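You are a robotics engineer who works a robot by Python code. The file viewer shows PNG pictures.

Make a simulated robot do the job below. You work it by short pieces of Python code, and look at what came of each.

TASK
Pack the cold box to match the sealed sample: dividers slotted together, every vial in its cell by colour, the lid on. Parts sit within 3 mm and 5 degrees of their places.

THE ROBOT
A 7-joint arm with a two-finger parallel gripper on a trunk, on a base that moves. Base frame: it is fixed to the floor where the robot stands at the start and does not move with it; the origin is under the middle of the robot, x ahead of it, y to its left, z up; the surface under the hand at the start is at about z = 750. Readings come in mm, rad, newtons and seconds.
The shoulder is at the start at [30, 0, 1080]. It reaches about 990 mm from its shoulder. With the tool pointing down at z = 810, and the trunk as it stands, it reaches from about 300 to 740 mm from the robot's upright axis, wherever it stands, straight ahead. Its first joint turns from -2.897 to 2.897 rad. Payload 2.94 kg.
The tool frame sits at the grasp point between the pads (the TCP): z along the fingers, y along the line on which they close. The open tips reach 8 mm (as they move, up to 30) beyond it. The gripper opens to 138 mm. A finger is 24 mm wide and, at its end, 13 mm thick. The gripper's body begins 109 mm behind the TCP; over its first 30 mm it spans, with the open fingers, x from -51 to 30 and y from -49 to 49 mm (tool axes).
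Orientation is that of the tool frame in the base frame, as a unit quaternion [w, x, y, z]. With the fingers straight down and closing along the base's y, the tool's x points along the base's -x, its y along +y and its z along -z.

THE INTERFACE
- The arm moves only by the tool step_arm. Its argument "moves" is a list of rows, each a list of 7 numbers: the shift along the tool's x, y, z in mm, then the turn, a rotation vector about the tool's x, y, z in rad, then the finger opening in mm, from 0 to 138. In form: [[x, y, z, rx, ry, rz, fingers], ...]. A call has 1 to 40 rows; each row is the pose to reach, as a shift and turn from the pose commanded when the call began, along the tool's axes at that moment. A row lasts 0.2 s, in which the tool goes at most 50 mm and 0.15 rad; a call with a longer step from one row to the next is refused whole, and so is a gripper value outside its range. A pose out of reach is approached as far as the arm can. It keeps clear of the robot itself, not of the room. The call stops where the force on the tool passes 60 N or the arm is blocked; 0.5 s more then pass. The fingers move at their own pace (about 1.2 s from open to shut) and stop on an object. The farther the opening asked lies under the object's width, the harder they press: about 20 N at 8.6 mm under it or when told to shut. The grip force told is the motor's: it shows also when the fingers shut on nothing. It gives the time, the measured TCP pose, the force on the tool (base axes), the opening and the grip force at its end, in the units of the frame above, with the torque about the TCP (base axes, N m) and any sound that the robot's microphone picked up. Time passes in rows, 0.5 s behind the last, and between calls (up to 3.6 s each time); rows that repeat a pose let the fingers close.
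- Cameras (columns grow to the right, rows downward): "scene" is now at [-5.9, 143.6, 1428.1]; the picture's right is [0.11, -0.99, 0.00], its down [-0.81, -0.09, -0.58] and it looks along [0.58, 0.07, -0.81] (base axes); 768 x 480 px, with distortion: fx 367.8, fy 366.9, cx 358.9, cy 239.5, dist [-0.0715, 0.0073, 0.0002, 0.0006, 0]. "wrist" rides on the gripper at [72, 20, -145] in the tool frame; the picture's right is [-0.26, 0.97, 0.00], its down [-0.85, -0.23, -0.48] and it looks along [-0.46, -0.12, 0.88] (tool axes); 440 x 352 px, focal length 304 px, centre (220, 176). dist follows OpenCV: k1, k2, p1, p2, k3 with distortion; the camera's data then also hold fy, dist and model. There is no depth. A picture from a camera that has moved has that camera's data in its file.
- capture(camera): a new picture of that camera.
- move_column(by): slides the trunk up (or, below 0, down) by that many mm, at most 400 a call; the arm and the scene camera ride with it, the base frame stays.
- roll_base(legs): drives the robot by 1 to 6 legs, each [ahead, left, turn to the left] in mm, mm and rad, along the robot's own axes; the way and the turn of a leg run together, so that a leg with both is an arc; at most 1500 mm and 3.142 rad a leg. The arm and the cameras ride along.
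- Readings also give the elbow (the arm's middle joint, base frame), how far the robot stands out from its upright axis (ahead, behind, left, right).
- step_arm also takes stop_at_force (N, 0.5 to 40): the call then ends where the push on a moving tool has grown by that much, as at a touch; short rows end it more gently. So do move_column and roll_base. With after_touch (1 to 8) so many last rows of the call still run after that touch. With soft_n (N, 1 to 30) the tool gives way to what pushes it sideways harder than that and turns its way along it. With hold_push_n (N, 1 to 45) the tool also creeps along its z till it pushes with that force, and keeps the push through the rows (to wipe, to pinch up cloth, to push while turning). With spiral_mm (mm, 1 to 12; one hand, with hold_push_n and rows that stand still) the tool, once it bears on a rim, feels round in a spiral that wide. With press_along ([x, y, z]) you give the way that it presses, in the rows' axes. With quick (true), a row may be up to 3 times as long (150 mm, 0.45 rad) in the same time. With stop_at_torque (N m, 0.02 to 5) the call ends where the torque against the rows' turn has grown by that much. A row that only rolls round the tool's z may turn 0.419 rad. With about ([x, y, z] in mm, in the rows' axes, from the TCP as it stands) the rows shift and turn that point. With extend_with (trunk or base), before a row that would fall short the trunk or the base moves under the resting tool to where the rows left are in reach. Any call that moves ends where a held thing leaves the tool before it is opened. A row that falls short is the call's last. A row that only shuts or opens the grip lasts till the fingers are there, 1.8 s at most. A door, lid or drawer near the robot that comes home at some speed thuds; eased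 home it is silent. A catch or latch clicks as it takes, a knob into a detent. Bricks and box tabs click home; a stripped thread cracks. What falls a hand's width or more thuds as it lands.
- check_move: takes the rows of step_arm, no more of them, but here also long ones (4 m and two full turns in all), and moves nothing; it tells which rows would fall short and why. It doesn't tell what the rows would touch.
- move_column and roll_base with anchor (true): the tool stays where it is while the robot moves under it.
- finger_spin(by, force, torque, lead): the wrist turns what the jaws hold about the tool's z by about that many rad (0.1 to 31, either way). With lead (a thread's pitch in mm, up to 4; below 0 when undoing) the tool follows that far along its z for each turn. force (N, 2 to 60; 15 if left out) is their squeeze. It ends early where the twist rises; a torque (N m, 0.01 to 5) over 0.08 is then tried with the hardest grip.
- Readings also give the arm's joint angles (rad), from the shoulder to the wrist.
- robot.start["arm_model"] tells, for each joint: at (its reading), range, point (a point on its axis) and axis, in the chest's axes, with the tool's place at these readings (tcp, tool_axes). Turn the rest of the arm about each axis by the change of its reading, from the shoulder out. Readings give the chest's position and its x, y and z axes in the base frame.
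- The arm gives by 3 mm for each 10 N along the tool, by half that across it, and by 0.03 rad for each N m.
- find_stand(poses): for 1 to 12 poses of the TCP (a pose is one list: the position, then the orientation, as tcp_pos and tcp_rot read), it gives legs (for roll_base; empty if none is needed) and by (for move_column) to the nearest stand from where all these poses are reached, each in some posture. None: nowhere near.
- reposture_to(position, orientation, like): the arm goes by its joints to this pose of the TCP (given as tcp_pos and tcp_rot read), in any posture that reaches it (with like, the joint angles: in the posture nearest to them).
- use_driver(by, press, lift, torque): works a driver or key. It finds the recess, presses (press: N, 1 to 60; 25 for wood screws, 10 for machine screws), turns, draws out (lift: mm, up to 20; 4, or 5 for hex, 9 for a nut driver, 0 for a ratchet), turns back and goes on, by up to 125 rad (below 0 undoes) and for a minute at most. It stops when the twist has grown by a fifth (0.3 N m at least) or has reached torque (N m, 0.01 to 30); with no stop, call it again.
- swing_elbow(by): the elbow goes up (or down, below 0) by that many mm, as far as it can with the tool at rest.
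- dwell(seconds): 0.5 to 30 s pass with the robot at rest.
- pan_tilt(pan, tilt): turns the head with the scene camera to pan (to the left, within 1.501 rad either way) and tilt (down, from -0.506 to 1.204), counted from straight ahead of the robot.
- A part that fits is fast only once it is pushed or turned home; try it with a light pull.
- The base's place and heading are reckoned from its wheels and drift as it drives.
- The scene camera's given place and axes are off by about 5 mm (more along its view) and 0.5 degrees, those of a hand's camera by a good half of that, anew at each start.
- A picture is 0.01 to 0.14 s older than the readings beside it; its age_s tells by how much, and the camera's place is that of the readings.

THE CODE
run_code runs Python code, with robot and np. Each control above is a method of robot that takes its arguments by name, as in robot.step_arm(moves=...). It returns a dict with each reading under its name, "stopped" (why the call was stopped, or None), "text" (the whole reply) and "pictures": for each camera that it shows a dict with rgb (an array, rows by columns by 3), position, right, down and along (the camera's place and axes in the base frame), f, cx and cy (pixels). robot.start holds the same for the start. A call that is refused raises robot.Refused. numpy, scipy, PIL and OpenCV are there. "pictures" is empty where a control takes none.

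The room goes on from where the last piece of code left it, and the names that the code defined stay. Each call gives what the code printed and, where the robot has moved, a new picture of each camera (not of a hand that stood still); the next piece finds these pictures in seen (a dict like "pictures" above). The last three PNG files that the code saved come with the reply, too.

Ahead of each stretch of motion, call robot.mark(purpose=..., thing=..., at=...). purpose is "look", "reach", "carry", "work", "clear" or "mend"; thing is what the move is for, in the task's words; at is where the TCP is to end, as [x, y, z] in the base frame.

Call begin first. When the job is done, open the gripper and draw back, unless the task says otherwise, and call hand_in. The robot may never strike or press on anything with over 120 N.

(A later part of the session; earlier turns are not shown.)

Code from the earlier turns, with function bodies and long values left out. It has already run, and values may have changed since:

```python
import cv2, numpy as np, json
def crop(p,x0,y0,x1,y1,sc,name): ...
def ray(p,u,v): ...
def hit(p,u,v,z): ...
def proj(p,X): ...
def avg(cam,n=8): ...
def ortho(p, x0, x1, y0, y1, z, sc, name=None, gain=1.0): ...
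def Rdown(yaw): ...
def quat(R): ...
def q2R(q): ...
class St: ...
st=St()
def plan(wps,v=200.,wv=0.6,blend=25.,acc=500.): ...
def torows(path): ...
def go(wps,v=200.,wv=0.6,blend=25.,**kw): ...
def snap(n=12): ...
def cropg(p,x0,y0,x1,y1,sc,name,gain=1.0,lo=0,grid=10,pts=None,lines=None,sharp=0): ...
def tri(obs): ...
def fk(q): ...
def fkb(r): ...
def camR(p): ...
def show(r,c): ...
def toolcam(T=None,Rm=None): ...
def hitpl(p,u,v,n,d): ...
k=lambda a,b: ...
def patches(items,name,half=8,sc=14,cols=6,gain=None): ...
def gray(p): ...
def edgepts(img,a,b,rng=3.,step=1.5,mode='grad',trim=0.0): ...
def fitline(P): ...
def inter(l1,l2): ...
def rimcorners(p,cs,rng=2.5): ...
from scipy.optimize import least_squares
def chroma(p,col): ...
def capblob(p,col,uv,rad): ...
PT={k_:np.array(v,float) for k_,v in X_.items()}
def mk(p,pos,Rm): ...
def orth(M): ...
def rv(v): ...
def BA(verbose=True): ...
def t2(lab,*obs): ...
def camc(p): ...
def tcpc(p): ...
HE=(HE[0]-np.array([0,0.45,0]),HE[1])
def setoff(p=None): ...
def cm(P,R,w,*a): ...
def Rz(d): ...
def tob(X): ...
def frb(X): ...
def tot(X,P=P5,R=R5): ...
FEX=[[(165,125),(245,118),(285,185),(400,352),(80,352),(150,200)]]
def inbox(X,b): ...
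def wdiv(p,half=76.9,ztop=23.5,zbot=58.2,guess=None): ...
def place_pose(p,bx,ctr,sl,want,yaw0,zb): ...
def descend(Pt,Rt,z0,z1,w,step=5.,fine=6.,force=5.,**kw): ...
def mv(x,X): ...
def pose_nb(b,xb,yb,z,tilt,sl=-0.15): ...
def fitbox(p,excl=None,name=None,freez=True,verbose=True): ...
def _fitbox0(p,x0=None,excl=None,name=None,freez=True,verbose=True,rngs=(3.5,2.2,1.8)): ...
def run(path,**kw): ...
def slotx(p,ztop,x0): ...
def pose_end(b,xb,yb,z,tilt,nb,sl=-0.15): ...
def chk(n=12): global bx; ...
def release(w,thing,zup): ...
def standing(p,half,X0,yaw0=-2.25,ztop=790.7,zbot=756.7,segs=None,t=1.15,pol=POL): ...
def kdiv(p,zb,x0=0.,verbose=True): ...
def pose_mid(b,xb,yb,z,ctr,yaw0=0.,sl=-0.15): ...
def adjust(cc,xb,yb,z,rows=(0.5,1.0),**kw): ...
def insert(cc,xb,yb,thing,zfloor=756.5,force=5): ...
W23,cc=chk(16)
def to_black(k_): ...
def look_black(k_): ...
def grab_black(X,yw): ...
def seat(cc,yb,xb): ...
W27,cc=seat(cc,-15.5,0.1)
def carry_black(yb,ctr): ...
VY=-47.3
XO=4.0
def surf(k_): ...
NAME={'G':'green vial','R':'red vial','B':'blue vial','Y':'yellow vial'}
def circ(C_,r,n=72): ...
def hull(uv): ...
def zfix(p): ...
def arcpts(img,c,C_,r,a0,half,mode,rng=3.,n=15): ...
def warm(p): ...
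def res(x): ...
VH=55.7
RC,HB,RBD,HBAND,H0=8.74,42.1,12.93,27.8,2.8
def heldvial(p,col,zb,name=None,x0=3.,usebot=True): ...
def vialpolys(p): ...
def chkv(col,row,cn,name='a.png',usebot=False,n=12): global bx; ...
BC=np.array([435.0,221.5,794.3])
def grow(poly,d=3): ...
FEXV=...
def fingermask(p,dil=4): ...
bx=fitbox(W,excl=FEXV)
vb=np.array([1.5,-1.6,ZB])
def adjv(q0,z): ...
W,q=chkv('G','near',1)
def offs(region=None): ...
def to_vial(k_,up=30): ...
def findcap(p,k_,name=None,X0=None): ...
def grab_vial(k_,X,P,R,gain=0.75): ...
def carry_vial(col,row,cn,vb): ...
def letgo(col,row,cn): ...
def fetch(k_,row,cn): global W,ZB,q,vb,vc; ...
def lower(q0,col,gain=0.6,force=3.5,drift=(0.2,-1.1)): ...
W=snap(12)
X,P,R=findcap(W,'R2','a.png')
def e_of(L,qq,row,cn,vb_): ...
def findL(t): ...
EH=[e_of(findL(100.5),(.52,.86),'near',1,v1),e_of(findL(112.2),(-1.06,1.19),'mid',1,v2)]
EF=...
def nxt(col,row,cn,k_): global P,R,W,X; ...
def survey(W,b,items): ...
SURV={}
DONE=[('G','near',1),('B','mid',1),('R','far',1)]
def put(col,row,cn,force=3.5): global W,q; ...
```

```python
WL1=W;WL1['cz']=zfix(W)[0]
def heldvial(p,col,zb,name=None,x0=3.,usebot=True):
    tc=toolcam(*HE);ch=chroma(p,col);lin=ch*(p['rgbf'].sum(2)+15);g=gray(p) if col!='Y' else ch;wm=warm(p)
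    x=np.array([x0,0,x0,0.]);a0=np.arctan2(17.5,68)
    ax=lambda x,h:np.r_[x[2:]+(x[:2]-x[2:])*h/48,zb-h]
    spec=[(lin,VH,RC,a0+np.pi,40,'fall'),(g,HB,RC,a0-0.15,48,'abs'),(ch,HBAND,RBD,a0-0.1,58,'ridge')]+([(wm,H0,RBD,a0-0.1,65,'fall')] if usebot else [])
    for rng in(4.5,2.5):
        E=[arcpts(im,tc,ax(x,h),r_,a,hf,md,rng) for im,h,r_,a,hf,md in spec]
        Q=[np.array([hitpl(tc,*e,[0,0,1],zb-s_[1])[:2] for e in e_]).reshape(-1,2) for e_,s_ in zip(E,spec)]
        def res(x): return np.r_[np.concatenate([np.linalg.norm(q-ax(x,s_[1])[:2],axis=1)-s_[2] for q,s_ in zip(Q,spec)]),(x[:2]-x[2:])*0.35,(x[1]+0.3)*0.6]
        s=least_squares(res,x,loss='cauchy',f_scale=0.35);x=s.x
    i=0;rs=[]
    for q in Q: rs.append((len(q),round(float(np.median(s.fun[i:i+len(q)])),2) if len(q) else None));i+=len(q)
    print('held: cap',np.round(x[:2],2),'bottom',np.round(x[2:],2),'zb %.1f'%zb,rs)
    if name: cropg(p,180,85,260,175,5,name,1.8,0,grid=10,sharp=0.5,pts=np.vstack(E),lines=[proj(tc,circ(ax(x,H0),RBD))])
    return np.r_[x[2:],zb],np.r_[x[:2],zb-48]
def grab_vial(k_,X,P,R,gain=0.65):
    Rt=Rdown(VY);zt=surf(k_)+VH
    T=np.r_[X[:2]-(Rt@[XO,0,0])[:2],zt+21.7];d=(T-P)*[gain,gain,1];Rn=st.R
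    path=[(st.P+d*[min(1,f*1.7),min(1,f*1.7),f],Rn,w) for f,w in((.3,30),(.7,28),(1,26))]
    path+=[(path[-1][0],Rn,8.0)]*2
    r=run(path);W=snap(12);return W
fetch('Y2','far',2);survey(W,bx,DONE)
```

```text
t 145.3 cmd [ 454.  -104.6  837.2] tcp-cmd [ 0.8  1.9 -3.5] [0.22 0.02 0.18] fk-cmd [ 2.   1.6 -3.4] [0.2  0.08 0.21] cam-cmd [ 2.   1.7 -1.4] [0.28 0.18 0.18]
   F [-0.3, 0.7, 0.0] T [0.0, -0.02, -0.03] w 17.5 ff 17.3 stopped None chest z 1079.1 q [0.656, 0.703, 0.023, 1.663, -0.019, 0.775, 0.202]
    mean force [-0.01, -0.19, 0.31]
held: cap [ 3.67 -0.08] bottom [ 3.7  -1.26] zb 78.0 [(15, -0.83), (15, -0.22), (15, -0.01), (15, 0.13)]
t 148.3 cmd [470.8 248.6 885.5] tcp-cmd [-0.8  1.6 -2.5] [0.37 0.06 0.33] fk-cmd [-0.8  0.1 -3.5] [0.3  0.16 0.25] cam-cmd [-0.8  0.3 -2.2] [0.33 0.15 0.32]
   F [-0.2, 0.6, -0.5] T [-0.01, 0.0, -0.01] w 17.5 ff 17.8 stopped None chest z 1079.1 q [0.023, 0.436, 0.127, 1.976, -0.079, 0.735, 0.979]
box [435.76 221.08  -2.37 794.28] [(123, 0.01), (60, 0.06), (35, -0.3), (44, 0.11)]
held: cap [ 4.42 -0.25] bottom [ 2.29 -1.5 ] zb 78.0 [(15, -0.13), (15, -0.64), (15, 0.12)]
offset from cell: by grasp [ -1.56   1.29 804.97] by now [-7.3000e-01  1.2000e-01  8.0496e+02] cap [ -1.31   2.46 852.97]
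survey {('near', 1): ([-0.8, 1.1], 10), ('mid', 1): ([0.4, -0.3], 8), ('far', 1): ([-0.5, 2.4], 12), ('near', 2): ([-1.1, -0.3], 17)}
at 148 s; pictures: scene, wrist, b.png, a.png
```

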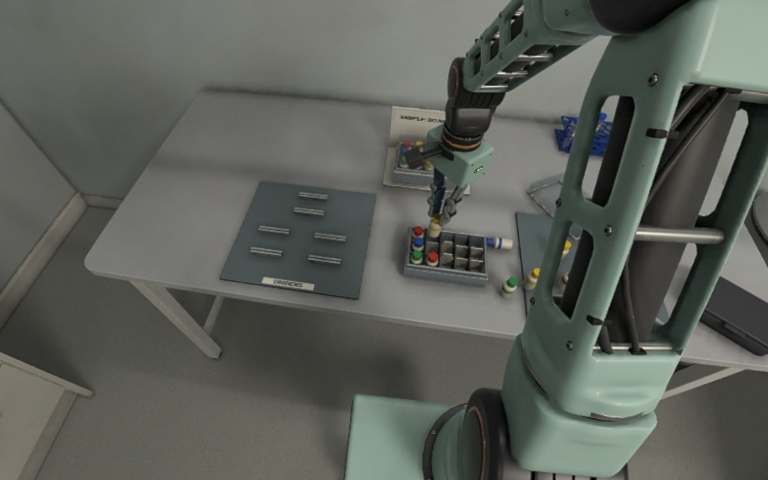

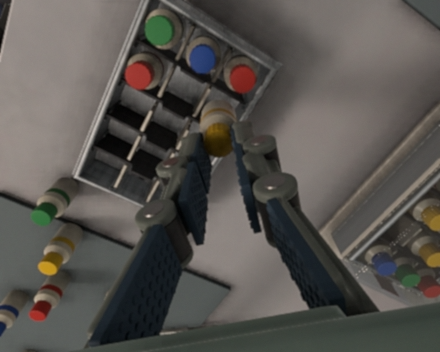

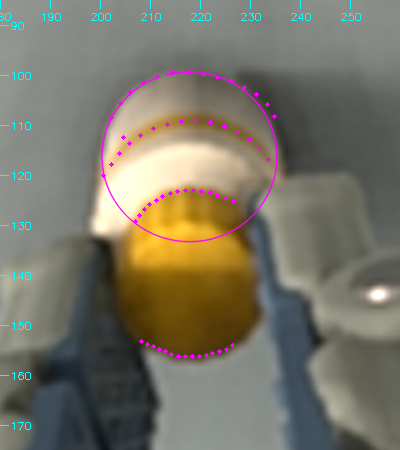

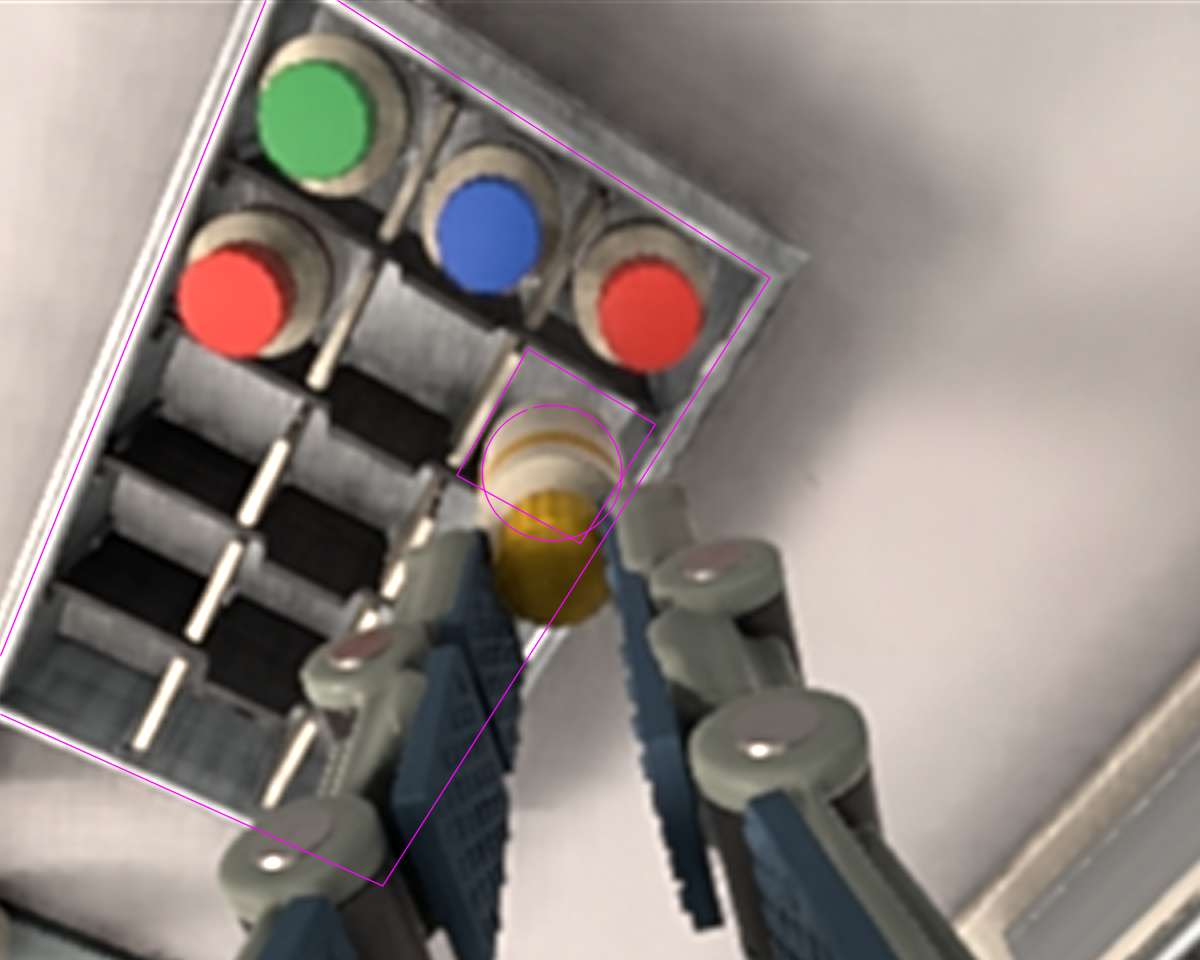

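```python
def cycle(cur,k_,row,cn):
    ok=put(*cur)
    if not ok: return
    import shutil;shutil.copy('a.png','c.png')
    nxt(*cur,k_)
    t=(X+[0,0,49]-P)@R
    assert abs(t[0]-XO)<5 and abs(t[1])<4.5 and np.linalg.norm(X[:2]-PT[k_][:2])<4
    globals()['WP_'+k_]=dict(W,cz=zfix(W)[0])
    fetch(k_,row,cn);survey(W,bx,DONE)
cycle(('Y','far',2),'Y3','near',3)
```

```text
correction [ 0.6  -0.44  0.  ] drift [ 0.77 -0.65]
STOP: stopped in row 15: the force on the tool changed by as much as was asked; the commanded pose now lies on the row's line, as far along as the tool got
t 151.9 cmd [471.4 248.2 836.3] tcp-cmd [ 1.1 -1.9 -2.7] [0.37 0.06 0.33] fk-cmd [ 0.6 -0.7 -3.2] [0.33 0.04 0.34] cam-cmd [-0.1 -1.  -2.4] [0.31 0.1  0.33]
   F [0.8, -0.2, 1.3] T [0.05, -0.01, 0.0] w 17.5 ff 17.1 stopped stopped in row 15: the force on the tool changed by as much as was asked; the commanded pose now lies on the row's line, as far along as the tool got chest z 1079.1 q [0.01, 0.538, 0.108, 1.991, -0.094, 0.616, 0.986]
    stopped in row 15 the force on the tool changed by as much as was asked; the commanded pose now lies on the row's line, as far along as the tool got
box [435.05 222.01  -2.36 793.63] [(140, -0.0), (85, -0.02), (48, 0.25), (59, -0.03)]
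held: cap [ 4.02 -0.12] bottom [ 2.74 -1.66] zb 78.0 [(15, -0.14), (15, -0.32), (15, 0.12)]
offset from cell: by grasp [  0.78  -1.32 756.16] by now [  1.18  -2.29 756.16] cap [ 1.3500e+00 -3.3000e-01  8.0417e+02]
survey {('near', 1): ([-0.7, 1.1], 13), ('mid', 1): ([0.6, -0.1], 9), ('near', 2): ([-1.0, -0.4], 21)}
DOWN [-1.52  2.52] [0.12 0.27]
t 152.4 cmd [471.4 248.2 836.3] tcp-cmd [-0.3 -1.1 -3.1] [ 0.27  0.1  -0.19] fk-cmd [ 0.6 -0.8 -3.2] [ 0.27  0.04 -0.2 ] cam-cmd [ 1.3 -0.8 -2. ] [ 0.31  0.09 -0.16]
   F [-0.2, -0.2, 0.7] T [0.0, -0.01, 0.02] w 24.2 ff 0.0 stopped None chest z 1079.1 q [0.007, 0.538, 0.105, 1.991, -0.093, 0.616, 0.995]
    mean force [-0.39, -0.22, 0.2]
box [436.24 220.94  -2.35 794.13] [(116, 0.0), (78, 0.0), (29, 0.39), (53, -0.0)]
standing at [31.74 30.64] off its place by [ 0.64 -0.46]
t 155.1 cmd [469.  -30.8 851.1] tcp-cmd [-0.  -1.5 -5.6] [ 0.15  0.19 -0.19] fk-cmd [-0.1 -1.4 -6.1] [ 0.29  0.24 -0.16] cam-cmd [ 2.2 -2.  -3.1] [ 0.28  0.13 -0.11]
   F [1.1, 0.1, -0.6] T [0.03, -0.02, 0.01] w 37.6 ff 0.0 stopped None chest z 1079.1 q [0.539, 0.627, 0.038, 1.768, -0.03, 0.749, 0.349]
cap [468.56 -27.6 ] blob [468.48 -27.29] map [467.8 -26.5] in tool [ 4.8   0.86 40.74]
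t 156.9 cmd [469.1 -29.9 838.8] tcp-cmd [ 0.7  0.4 -3.8] [ 0.15  0.19 -0.19] fk-cmd [ 1.1 -0.4 -4.3] [ 0.2   0.16 -0.18] cam-cmd [ 2.  -0.8 -2.4] [ 0.27  0.26 -0.24]
   F [0.6, -0.4, -0.2] T [0.0, 0.03, -0.01] w 17.8 ff 17.0 stopped None chest z 1079.1 q [0.532, 0.646, 0.035, 1.772, -0.03, 0.724, 0.354]
    mean force [0.53, 0.03, 0.05]
held: cap [3.56 0.  ] bottom [ 3.45 -1.38] zb 78.8 [(15, -1.01), (15, -0.15), (15, -0.03), (15, 0.18)]
t 159.7 cmd [407.  220.2 887.4] tcp-cmd [-0.6  0.1 -2. ] [ 0.27  0.1  -0.24] fk-cmd [-0.1  0.2 -3.7] [ 0.34  0.07 -0.22] cam-cmd [ 0.3 -0.3 -2.8] [ 0.35  0.08 -0.3 ]
   F [0.1, 0.4, -0.1] T [-0.01, -0.03, 0.02] w 17.8 ff 17.3 stopped None chest z 1079.2 q [0.108, 0.298, 0.145, 2.196, -0.068, 0.651, 0.92]
box [435.06 221.57  -2.34 793.53] [(111, -0.0), (72, 0.0), (45, -0.1), (25, 0.19)]
held: cap [ 3.62 -0.19] bottom [ 3.05 -1.7 ] zb 78.8 [(15, -0.14), (15, -0.15), (15, 0.06)]
offset from cell: by grasp [ 4.0000e-02 -2.3000e-01  8.0616e+02] by now [ 1.0000e-01 -7.4000e-01  8.0616e+02] cap [7.6000e-01 6.5000e-01 8.5417e+02]
survey {('near', 1): ([-0.3, 1.4], 9), ('mid', 1): ([1.0, 0.0], 17), ('far', 1): ([0.1, 2.5], 24), ('near', 2): ([-0.5, -0.3], 11), ('far', 2): ([1.4, -0.5], 25)}
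at 160 s; pictures: scene, wrist, c.png, b.png, a.png
```

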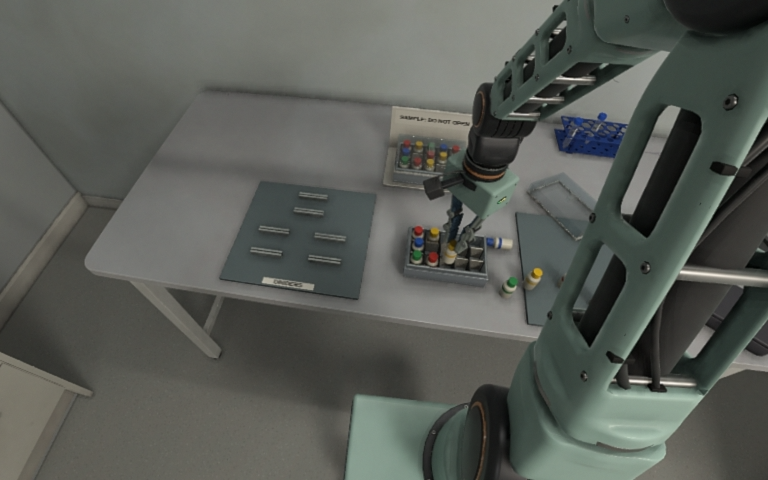

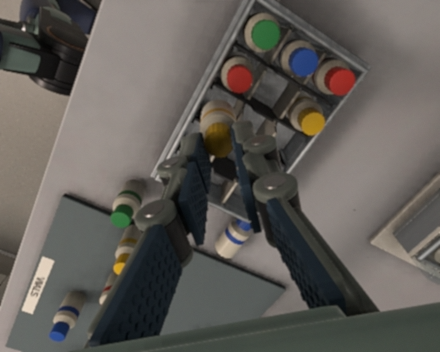

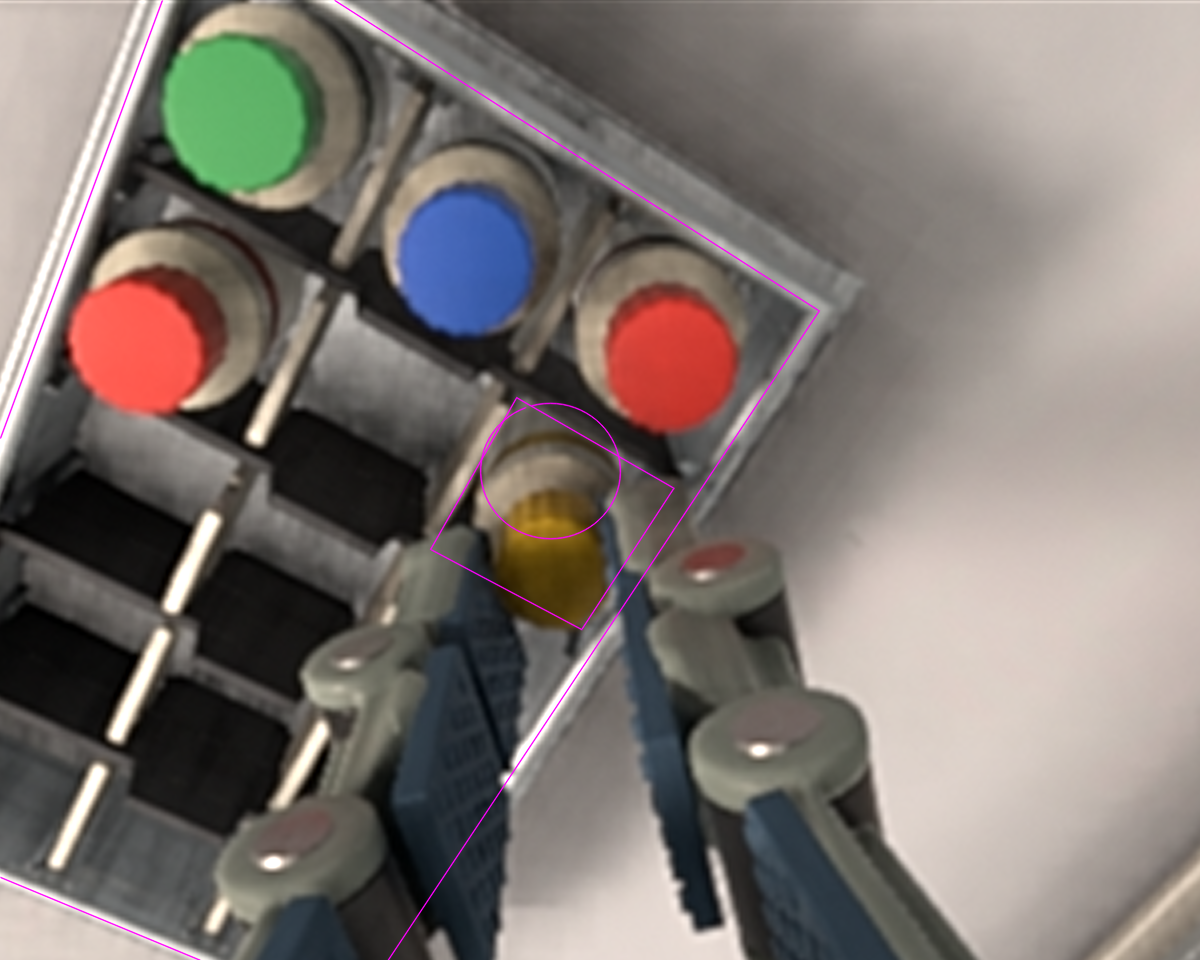

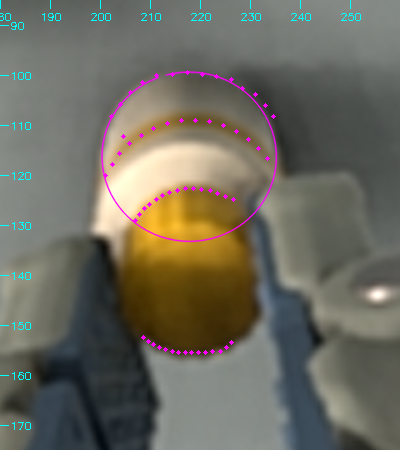

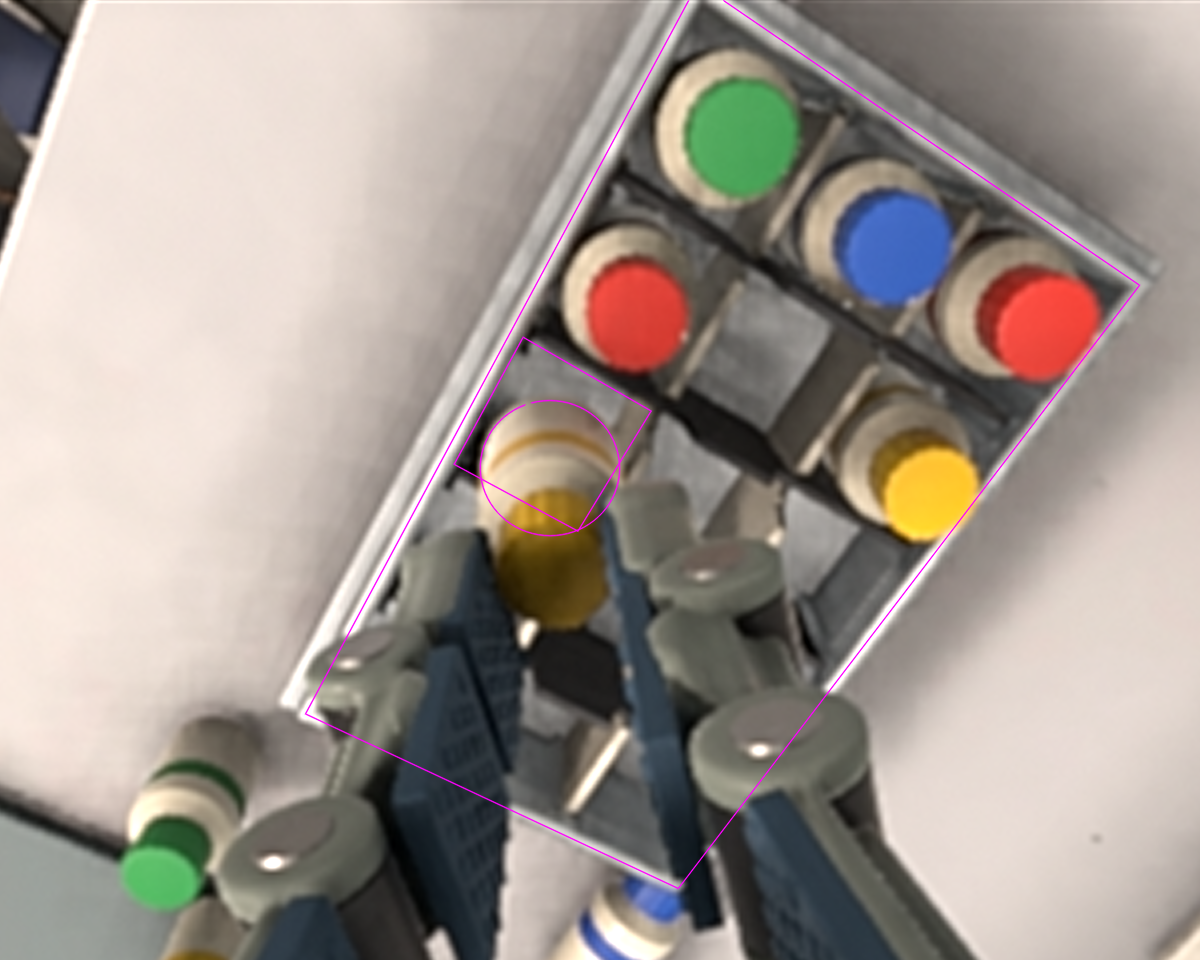

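```python
cycle(('Y','near',3),'R4','mid',3)
```

```text
correction [-0.03  0.25  0.  ] drift [-0.    0.08]
STOP: stopped in row 14: the force on the tool changed by as much as was asked; the commanded pose now lies on the row's line, as far along as the tool got
t 163.0 cmd [407.  220.4 837.8] tcp-cmd [ 1.   0.3 -3.6] [ 0.27  0.1  -0.24] fk-cmd [ 1.  -0.3 -3.3] [ 0.33  0.04 -0.34] cam-cmd [ 1.6  0.8 -1.6] [ 0.32  0.15 -0.22]
   F [0.0, -0.5, 0.5] T [-0.03, -0.01, 0.03] w 17.8 ff 17.0 stopped stopped in row 14: the force on the tool changed by as much as was asked; the commanded pose now lies on the row's line, as far along as the tool got chest z 1079.1 q [0.084, 0.417, 0.119, 2.215, -0.096, 0.513, 0.946]
    stopped in row 14 the force on the tool changed by as much as was asked; the commanded pose now lies on the row's line, as far along as the tool got
box [435.52 222.66  -2.27 794.73] [(102, -0.08), (96, 0.01), (57, -0.01), (31, 0.11)]
held: cap [3.68 0.19] bottom [ 2.87 -2.56] zb 78.8 [(15, -0.15), (15, -0.23), (15, 0.1)]
offset from cell: by grasp [6.1000e-01 5.0000e-02 7.5657e+02] by now [ 1.8000e-01 -1.1900e+00  7.5657e+02] cap [  1.6    1.27 804.57]
survey {('near', 1): ([-0.1, 1.4], 11), ('mid', 1): ([1.1, 0.0], 21), ('far', 1): ([0.1, 2.5], 29), ('far', 2): ([1.5, -0.4], 31)}
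DOWN [-0.06  1.11] [0.54 1.11]
t 163.6 cmd [407.  220.4 837.8] tcp-cmd [ 0.9  0.3 -3.6] [ 0.22 -0.    0.38] fk-cmd [ 0.6  0.1 -3.7] [0.35 0.03 0.32] cam-cmd [ 0.1  0.5 -3.4] [0.41 0.03 0.35]
   F [0.1, -0.2, -0.7] T [-0.03, -0.03, 0.04] w 24.1 ff 0.0 stopped None chest z 1079.1 q [0.086, 0.417, 0.122, 2.217, -0.098, 0.511, 0.937]
    mean force [-0.09, -0.18, 0.23]
box [435.3  223.07  -2.09 792.93] [(65, 0.0), (97, 0.0), (41, -0.27), (25, 0.09)]
standing at [-30.67   0.3 ] off its place by [0.43 0.3 ]
t 167.1 cmd [ 474.4 -253.7  845.2] tcp-cmd [ 3.3  0.1 -3.4] [ 0.19  0.15 -0.23] fk-cmd [ 4.2  0.4 -4.7] [ 0.34  0.06 -0.18] cam-cmd [ 4.  -1.3 -3. ] [ 0.22  0.11 -0.26]
   F [-0.3, 0.1, 0.7] T [-0.02, -0.02, -0.01] w 37.5 ff 0.0 stopped None chest z 1079.0 q [0.824, 0.993, 0.033, 1.068, -0.028, 1.082, 0.042]
cap [ 470.57 -250.58] blob [ 470.76 -251.05] map [ 473.2 -250. ] in tool [ 7.84 -3.09 42.41]
t 168.9 cmd [ 471.2 -253.2  831.2] tcp-cmd [ 1.5  0.1 -4.1] [0.34 0.2  0.23] fk-cmd [ 1.3 -0.3 -4.9] [0.3  0.11 0.2 ] cam-cmd [ 1.5 -1.1 -3.2] [0.36 0.17 0.33]
   F [-0.2, -0.2, 1.1] T [-0.02, -0.06, -0.02] w 17.4 ff 16.8 stopped None chest z 1079.0 q [0.831, 1.0, 0.033, 1.098, -0.03, 1.045, 0.03]
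    mean force [-0.33, -0.1, 0.1]
held: cap [ 2.66 -1.18] bottom [ 4.55 -0.63] zb 77.0 [(15, -0.54), (15, -0.1), (15, -0.09), (15, 0.13)]
t 172.5 cmd [438.3 217.7 885.7] tcp-cmd [-0.3  0.2 -3.8] [0.46 0.16 0.11] fk-cmd [-0.3  0.1 -4.5] [0.43 0.15 0.21] cam-cmd [ 0.  -1.4 -3.1] [0.47 0.27 0.25]
   F [0.2, -1.1, -0.5] T [0.03, 0.0, -0.03] w 17.4 ff 17.4 stopped None chest z 1079.2 q [0.131, 0.37, 0.166, 2.093, -0.091, 0.686, 0.922]
box [434.87 221.25  -2.36 794.44] [(116, -0.01), (42, -0.0), (57, -0.1), (31, 0.09)]
held: cap [ 2.42 -1.12] bottom [ 4.8  -0.72] zb 77.0 [(15, 0.1), (15, 0.1), (15, -0.04)]
offset from cell: by grasp [-3.5000e-01 -2.2000e-01  8.0481e+02] by now [-6.0000e-01 -1.1000e-01  8.0481e+02] cap [  0.96  -2.2  852.8 ]
survey {('mid', 1): ([0.7, -0.1], 9), ('far', 1): ([-0.3, 2.5], 17), ('near', 2): ([-0.8, -0.2], 7), ('far', 2): ([1.0, -0.4], 18), ('near', 3): ([0.1, -0.8], 15)}
at 173 s; pictures: scene, wrist, c.png, b.png, a.png
```

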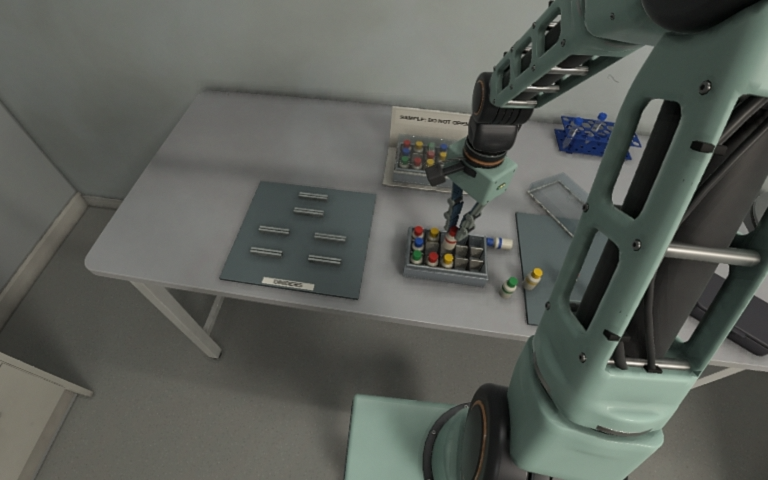

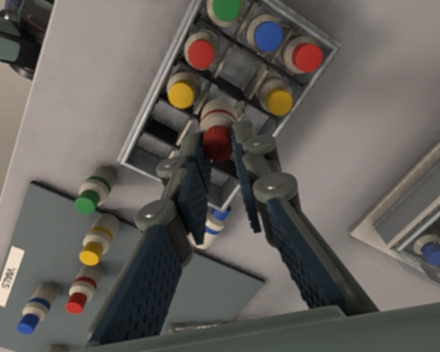

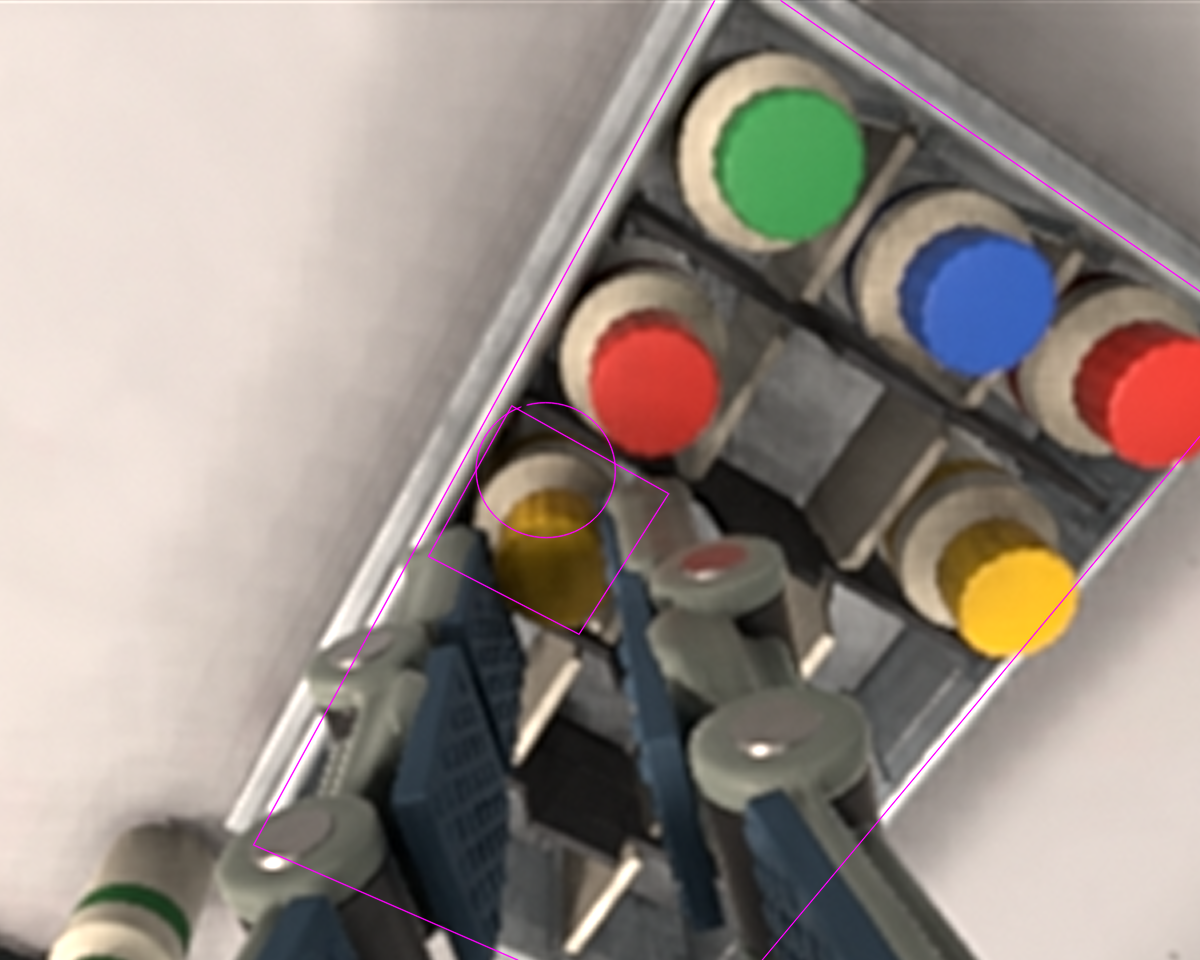

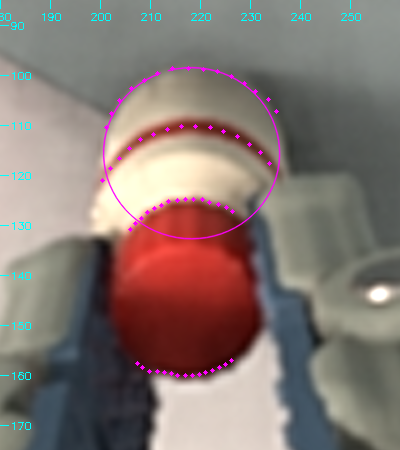

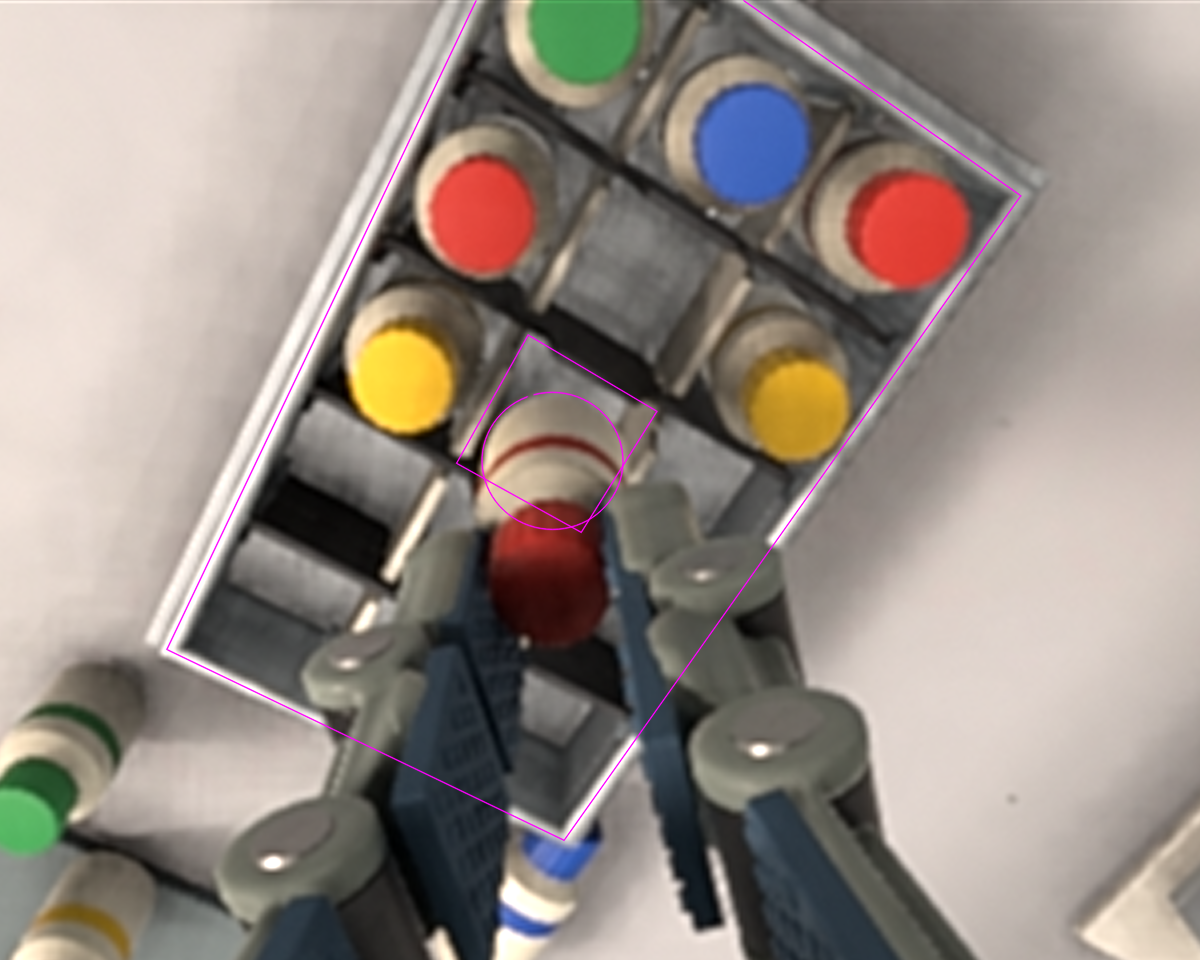

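```python
for z in(77,74,70.7,68):
    heldvial(W,'R',z,x0=5,usebot=False)
ZB=70.7;vb,vc=heldvial(W,'R',ZB,'b.png',x0=6,usebot=False)
Wp=WP_R4;PT['R4b']=PT['R4'].copy()
_surf=surf
def surf(k_): return 750.2 if k_ in('G1','BL') else 756.5
c=Wp['cz'];_=cropg(Wp,160,70,280,170,6,'c.png',1.5,0,grid=10)
# tab height from the pictures with the short dividers
for p,uv,yb,xb in((W27,[(221.5,132),(257.5,122)],None,-15.0),(W23,[(282,116),(316.5,107.5)],None,-15.0),(W23,[(291,166),(322,158.5)],None,15.6)):
    c=camc(p);b=fitbox(p,excl=FEX,verbose=False);n=Rz(b[2])[:,0];d=n@(Rz(b[2])@np.array([xb+1.15,0,0])+[b[0],b[1],0])
    print(np.round(inbox([hitpl(c,*e,n,d) for e in uv],b)+[0,0,794.3-b[3]],1).tolist())
W,q=chkv('R','mid',3)
```

```text
held: cap [ 2.42 -1.13] bottom [ 4.79 -0.72] zb 77.0 [(15, 0.1), (15, 0.1), (15, -0.03)]
held: cap [ 3.63 -0.81] bottom [ 4.96 -0.6 ] zb 74.0 [(15, 0.04), (15, 0.0), (15, -0.01)]
held: cap [ 4.95 -0.45] bottom [ 5.2  -0.47] zb 70.7 [(15, -0.02), (15, -0.06), (15, 0.05)]
held: cap [ 6.03 -0.16] bottom [ 5.43 -0.41] zb 68.0 [(15, -0.08), (15, -0.17), (15, 0.07)]
held: cap [ 4.94 -0.46] bottom [ 5.22 -0.49] zb 70.7 [(15, -0.03), (15, -0.07), (15, 0.05)]
[[-13.8, -10.6, 801.5], [-13.8, 9.5, 800.1]]
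[[-13.9, -9.2, 799.6], [-13.9, 9.0, 800.4]]
[[16.7, -9.3, 800.6], [16.8, 8.6, 800.6]]
box [434.87 221.26  -2.36 794.46] [(116, -0.01), (43, 0.01), (57, -0.1), (31, 0.09)]
held: cap [ 4.95 -0.45] bottom [ 5.2  -0.45] zb 70.7 [(15, -0.08), (15, -0.06), (15, 0.06)]
offset from cell: by grasp [-7.1000e-01  3.2000e-01  8.1107e+02] by now [-6.7000e-01  3.4000e-01  8.1107e+02] cap [-3.4000e-01  3.0000e-02  8.5907e+02]
at 173 s; pictures: b.png, c.png, a.png
```

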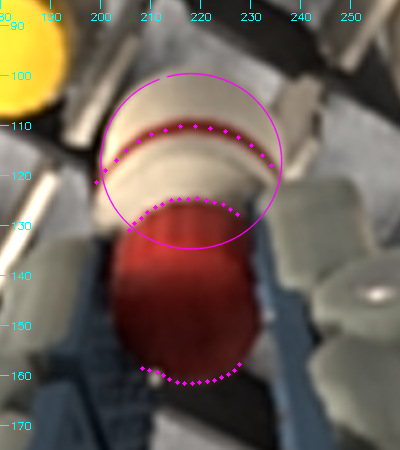

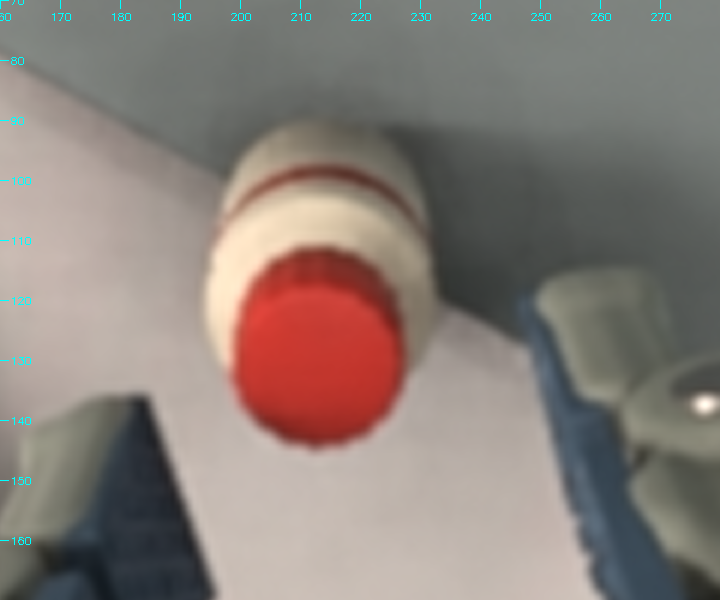

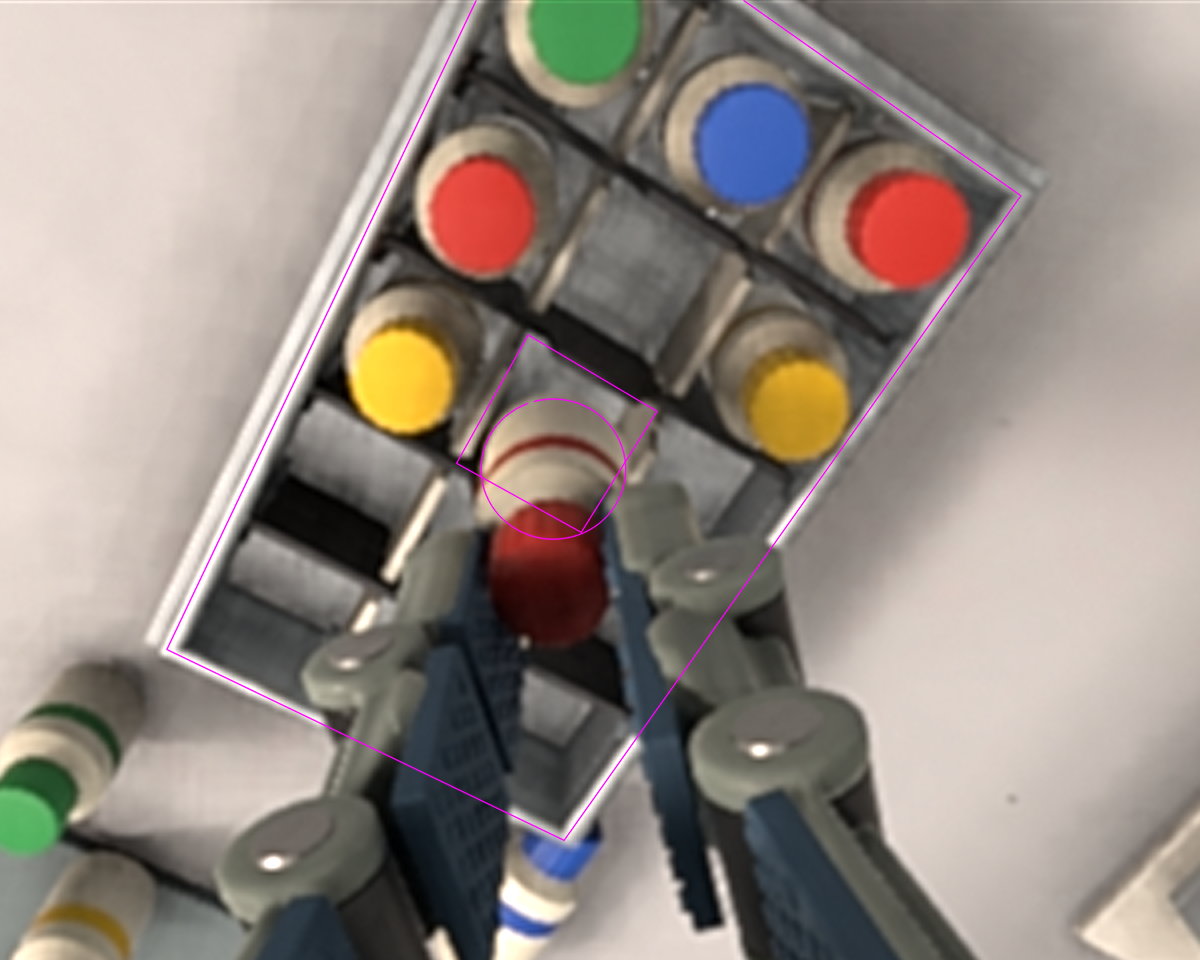

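```python
q0=q[0];d=np.r_[-0.5*(Rz(bx[2])@q0)[:2],0];D=q0[2]-760.3;Pm=st.P+st.dP
robot.mark(purpose="carry",thing="red vial",at=[float(Pm[0]),float(Pm[1]),float(Pm[2]-D)])
zs=[2,6]+list(np.arange(10,D-5,4.5))+[D-3,D-1.2,D]
r=run([(st.P+d-[0,0,z],st.R,8) for z in zs],stop_at_force=3)
W,q=chkv('R','mid',3)
```

```text
t 175.6 cmd [438.7 217.5 834.9] tcp-cmd [-0.2  1.  -2.4] [0.41 0.05 0.11] fk-cmd [ 0.5  1.  -2.9] [0.45 0.12 0.28] cam-cmd [-0.2 -0.1 -1.8] [0.43 0.16 0.25]
   F [-0.2, 0.0, -0.3] T [0.01, 0.02, -0.02] w 17.4 ff 17.0 stopped None chest z 1079.1 q [0.106, 0.48, 0.14, 2.11, -0.117, 0.559, 0.944]
box [434.38 221.93  -2.43 793.77] [(138, 0.0), (57, 0.02), (62, 0.0), (27, 0.0)]
held: cap [ 5.08 -0.55] bottom [ 4.58 -0.65] zb 70.7 [(15, -0.07), (15, -0.11), (12, 0.16)]
offset from cell: by grasp [2.9000e-01 6.2000e-01 7.6237e+02] by now [6.4000e-01 6.0000e-02 7.6237e+02] cap [4.0000e-01 3.9000e-01 8.1037e+02]
at 176 s; pictures: scene, wrist, a.png
```

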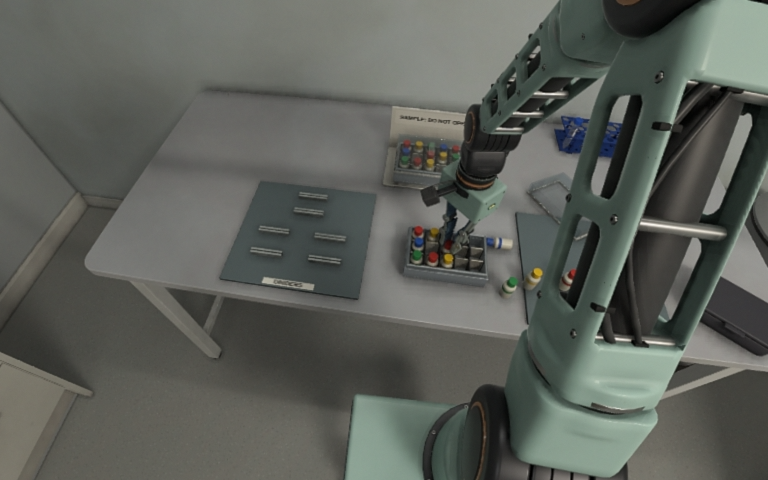

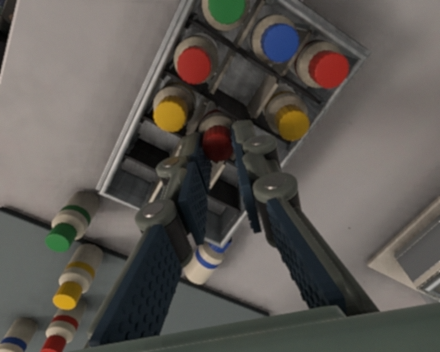

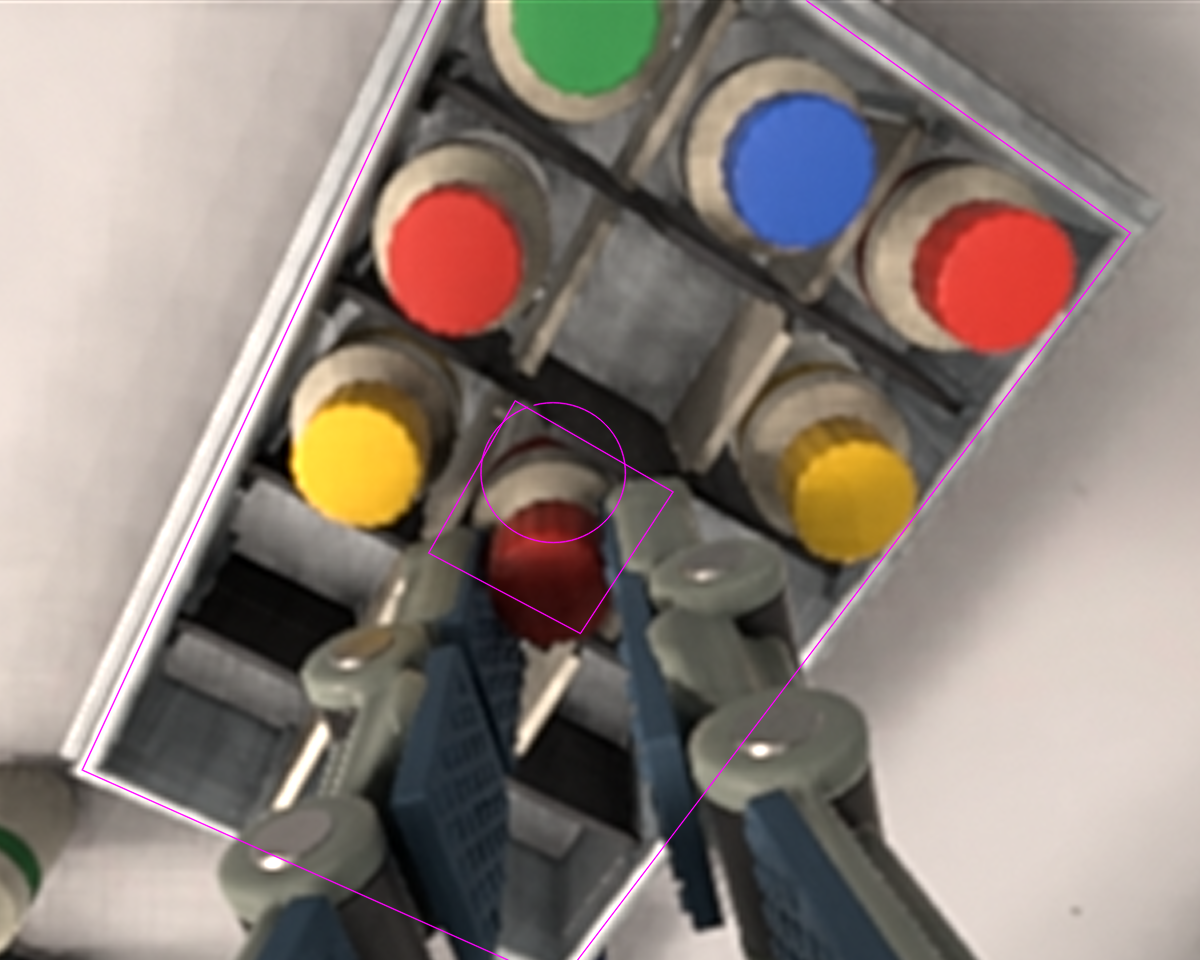

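```python
Pm=st.P+st.dP
robot.mark(purpose="clear",thing="red vial",at=[float(Pm[0]),float(Pm[1]),float(Pm[2]+28)])
r=run([(st.P-[0,0,2.2],st.R,8),(st.P-[0,0,2.2],st.R,25)])
_rel=release
release=lambda *a:None
nxt('R','mid',3,'G3');DONE.append(('R','mid',3))
release=_rel
```

```text
t 176.2 cmd [438.7 217.5 832.7] tcp-cmd [-0.4 -0.4 -1.1] [-0.1   0.03  0.26] fk-cmd [ 1.2 -0.2 -1.9] [-0.07 -0.07  0.26] cam-cmd [-0.7  0.2 -0.9] [0.08 0.06 0.28]
   F [-0.1, -0.4, 3.1] T [0.01, 0.0, 0.03] w 24.5 ff 0.0 stopped None chest z 1079.2 q [0.093, 0.483, 0.129, 2.11, -0.127, 0.553, 0.956]
box [434.43 221.74  -2.42 794.72] [(138, -0.01), (54, 0.01), (53, -0.17), (18, 0.12)]
standing at [1.01 0.73] off its place by [1.01 0.73]
t 179.4 cmd [ 397.5 -211.2  851.2] tcp-cmd [-0.7  0.2 -2.2] [ 0.29 -0.02 -0.25] fk-cmd [ 0.   0.3 -3.6] [ 0.27  0.11 -0.15] cam-cmd [ 0.1 -0.  -2.4] [ 0.2   0.09 -0.18]
   F [-0.1, -0.4, 0.2] T [-0.01, 0.01, -0.05] w 38.2 ff 0.1 stopped None chest z 1078.7 q [0.895, 0.747, 0.054, 1.527, -0.047, 0.869, 0.009]
cap [ 395.54 -207.37] blob [ 395.66 -207.45] map [ 396.7 -207.5] in tool [ 3.75  0.67 43.1 ]
at 179 s; pictures: scene, wrist, a.png
```

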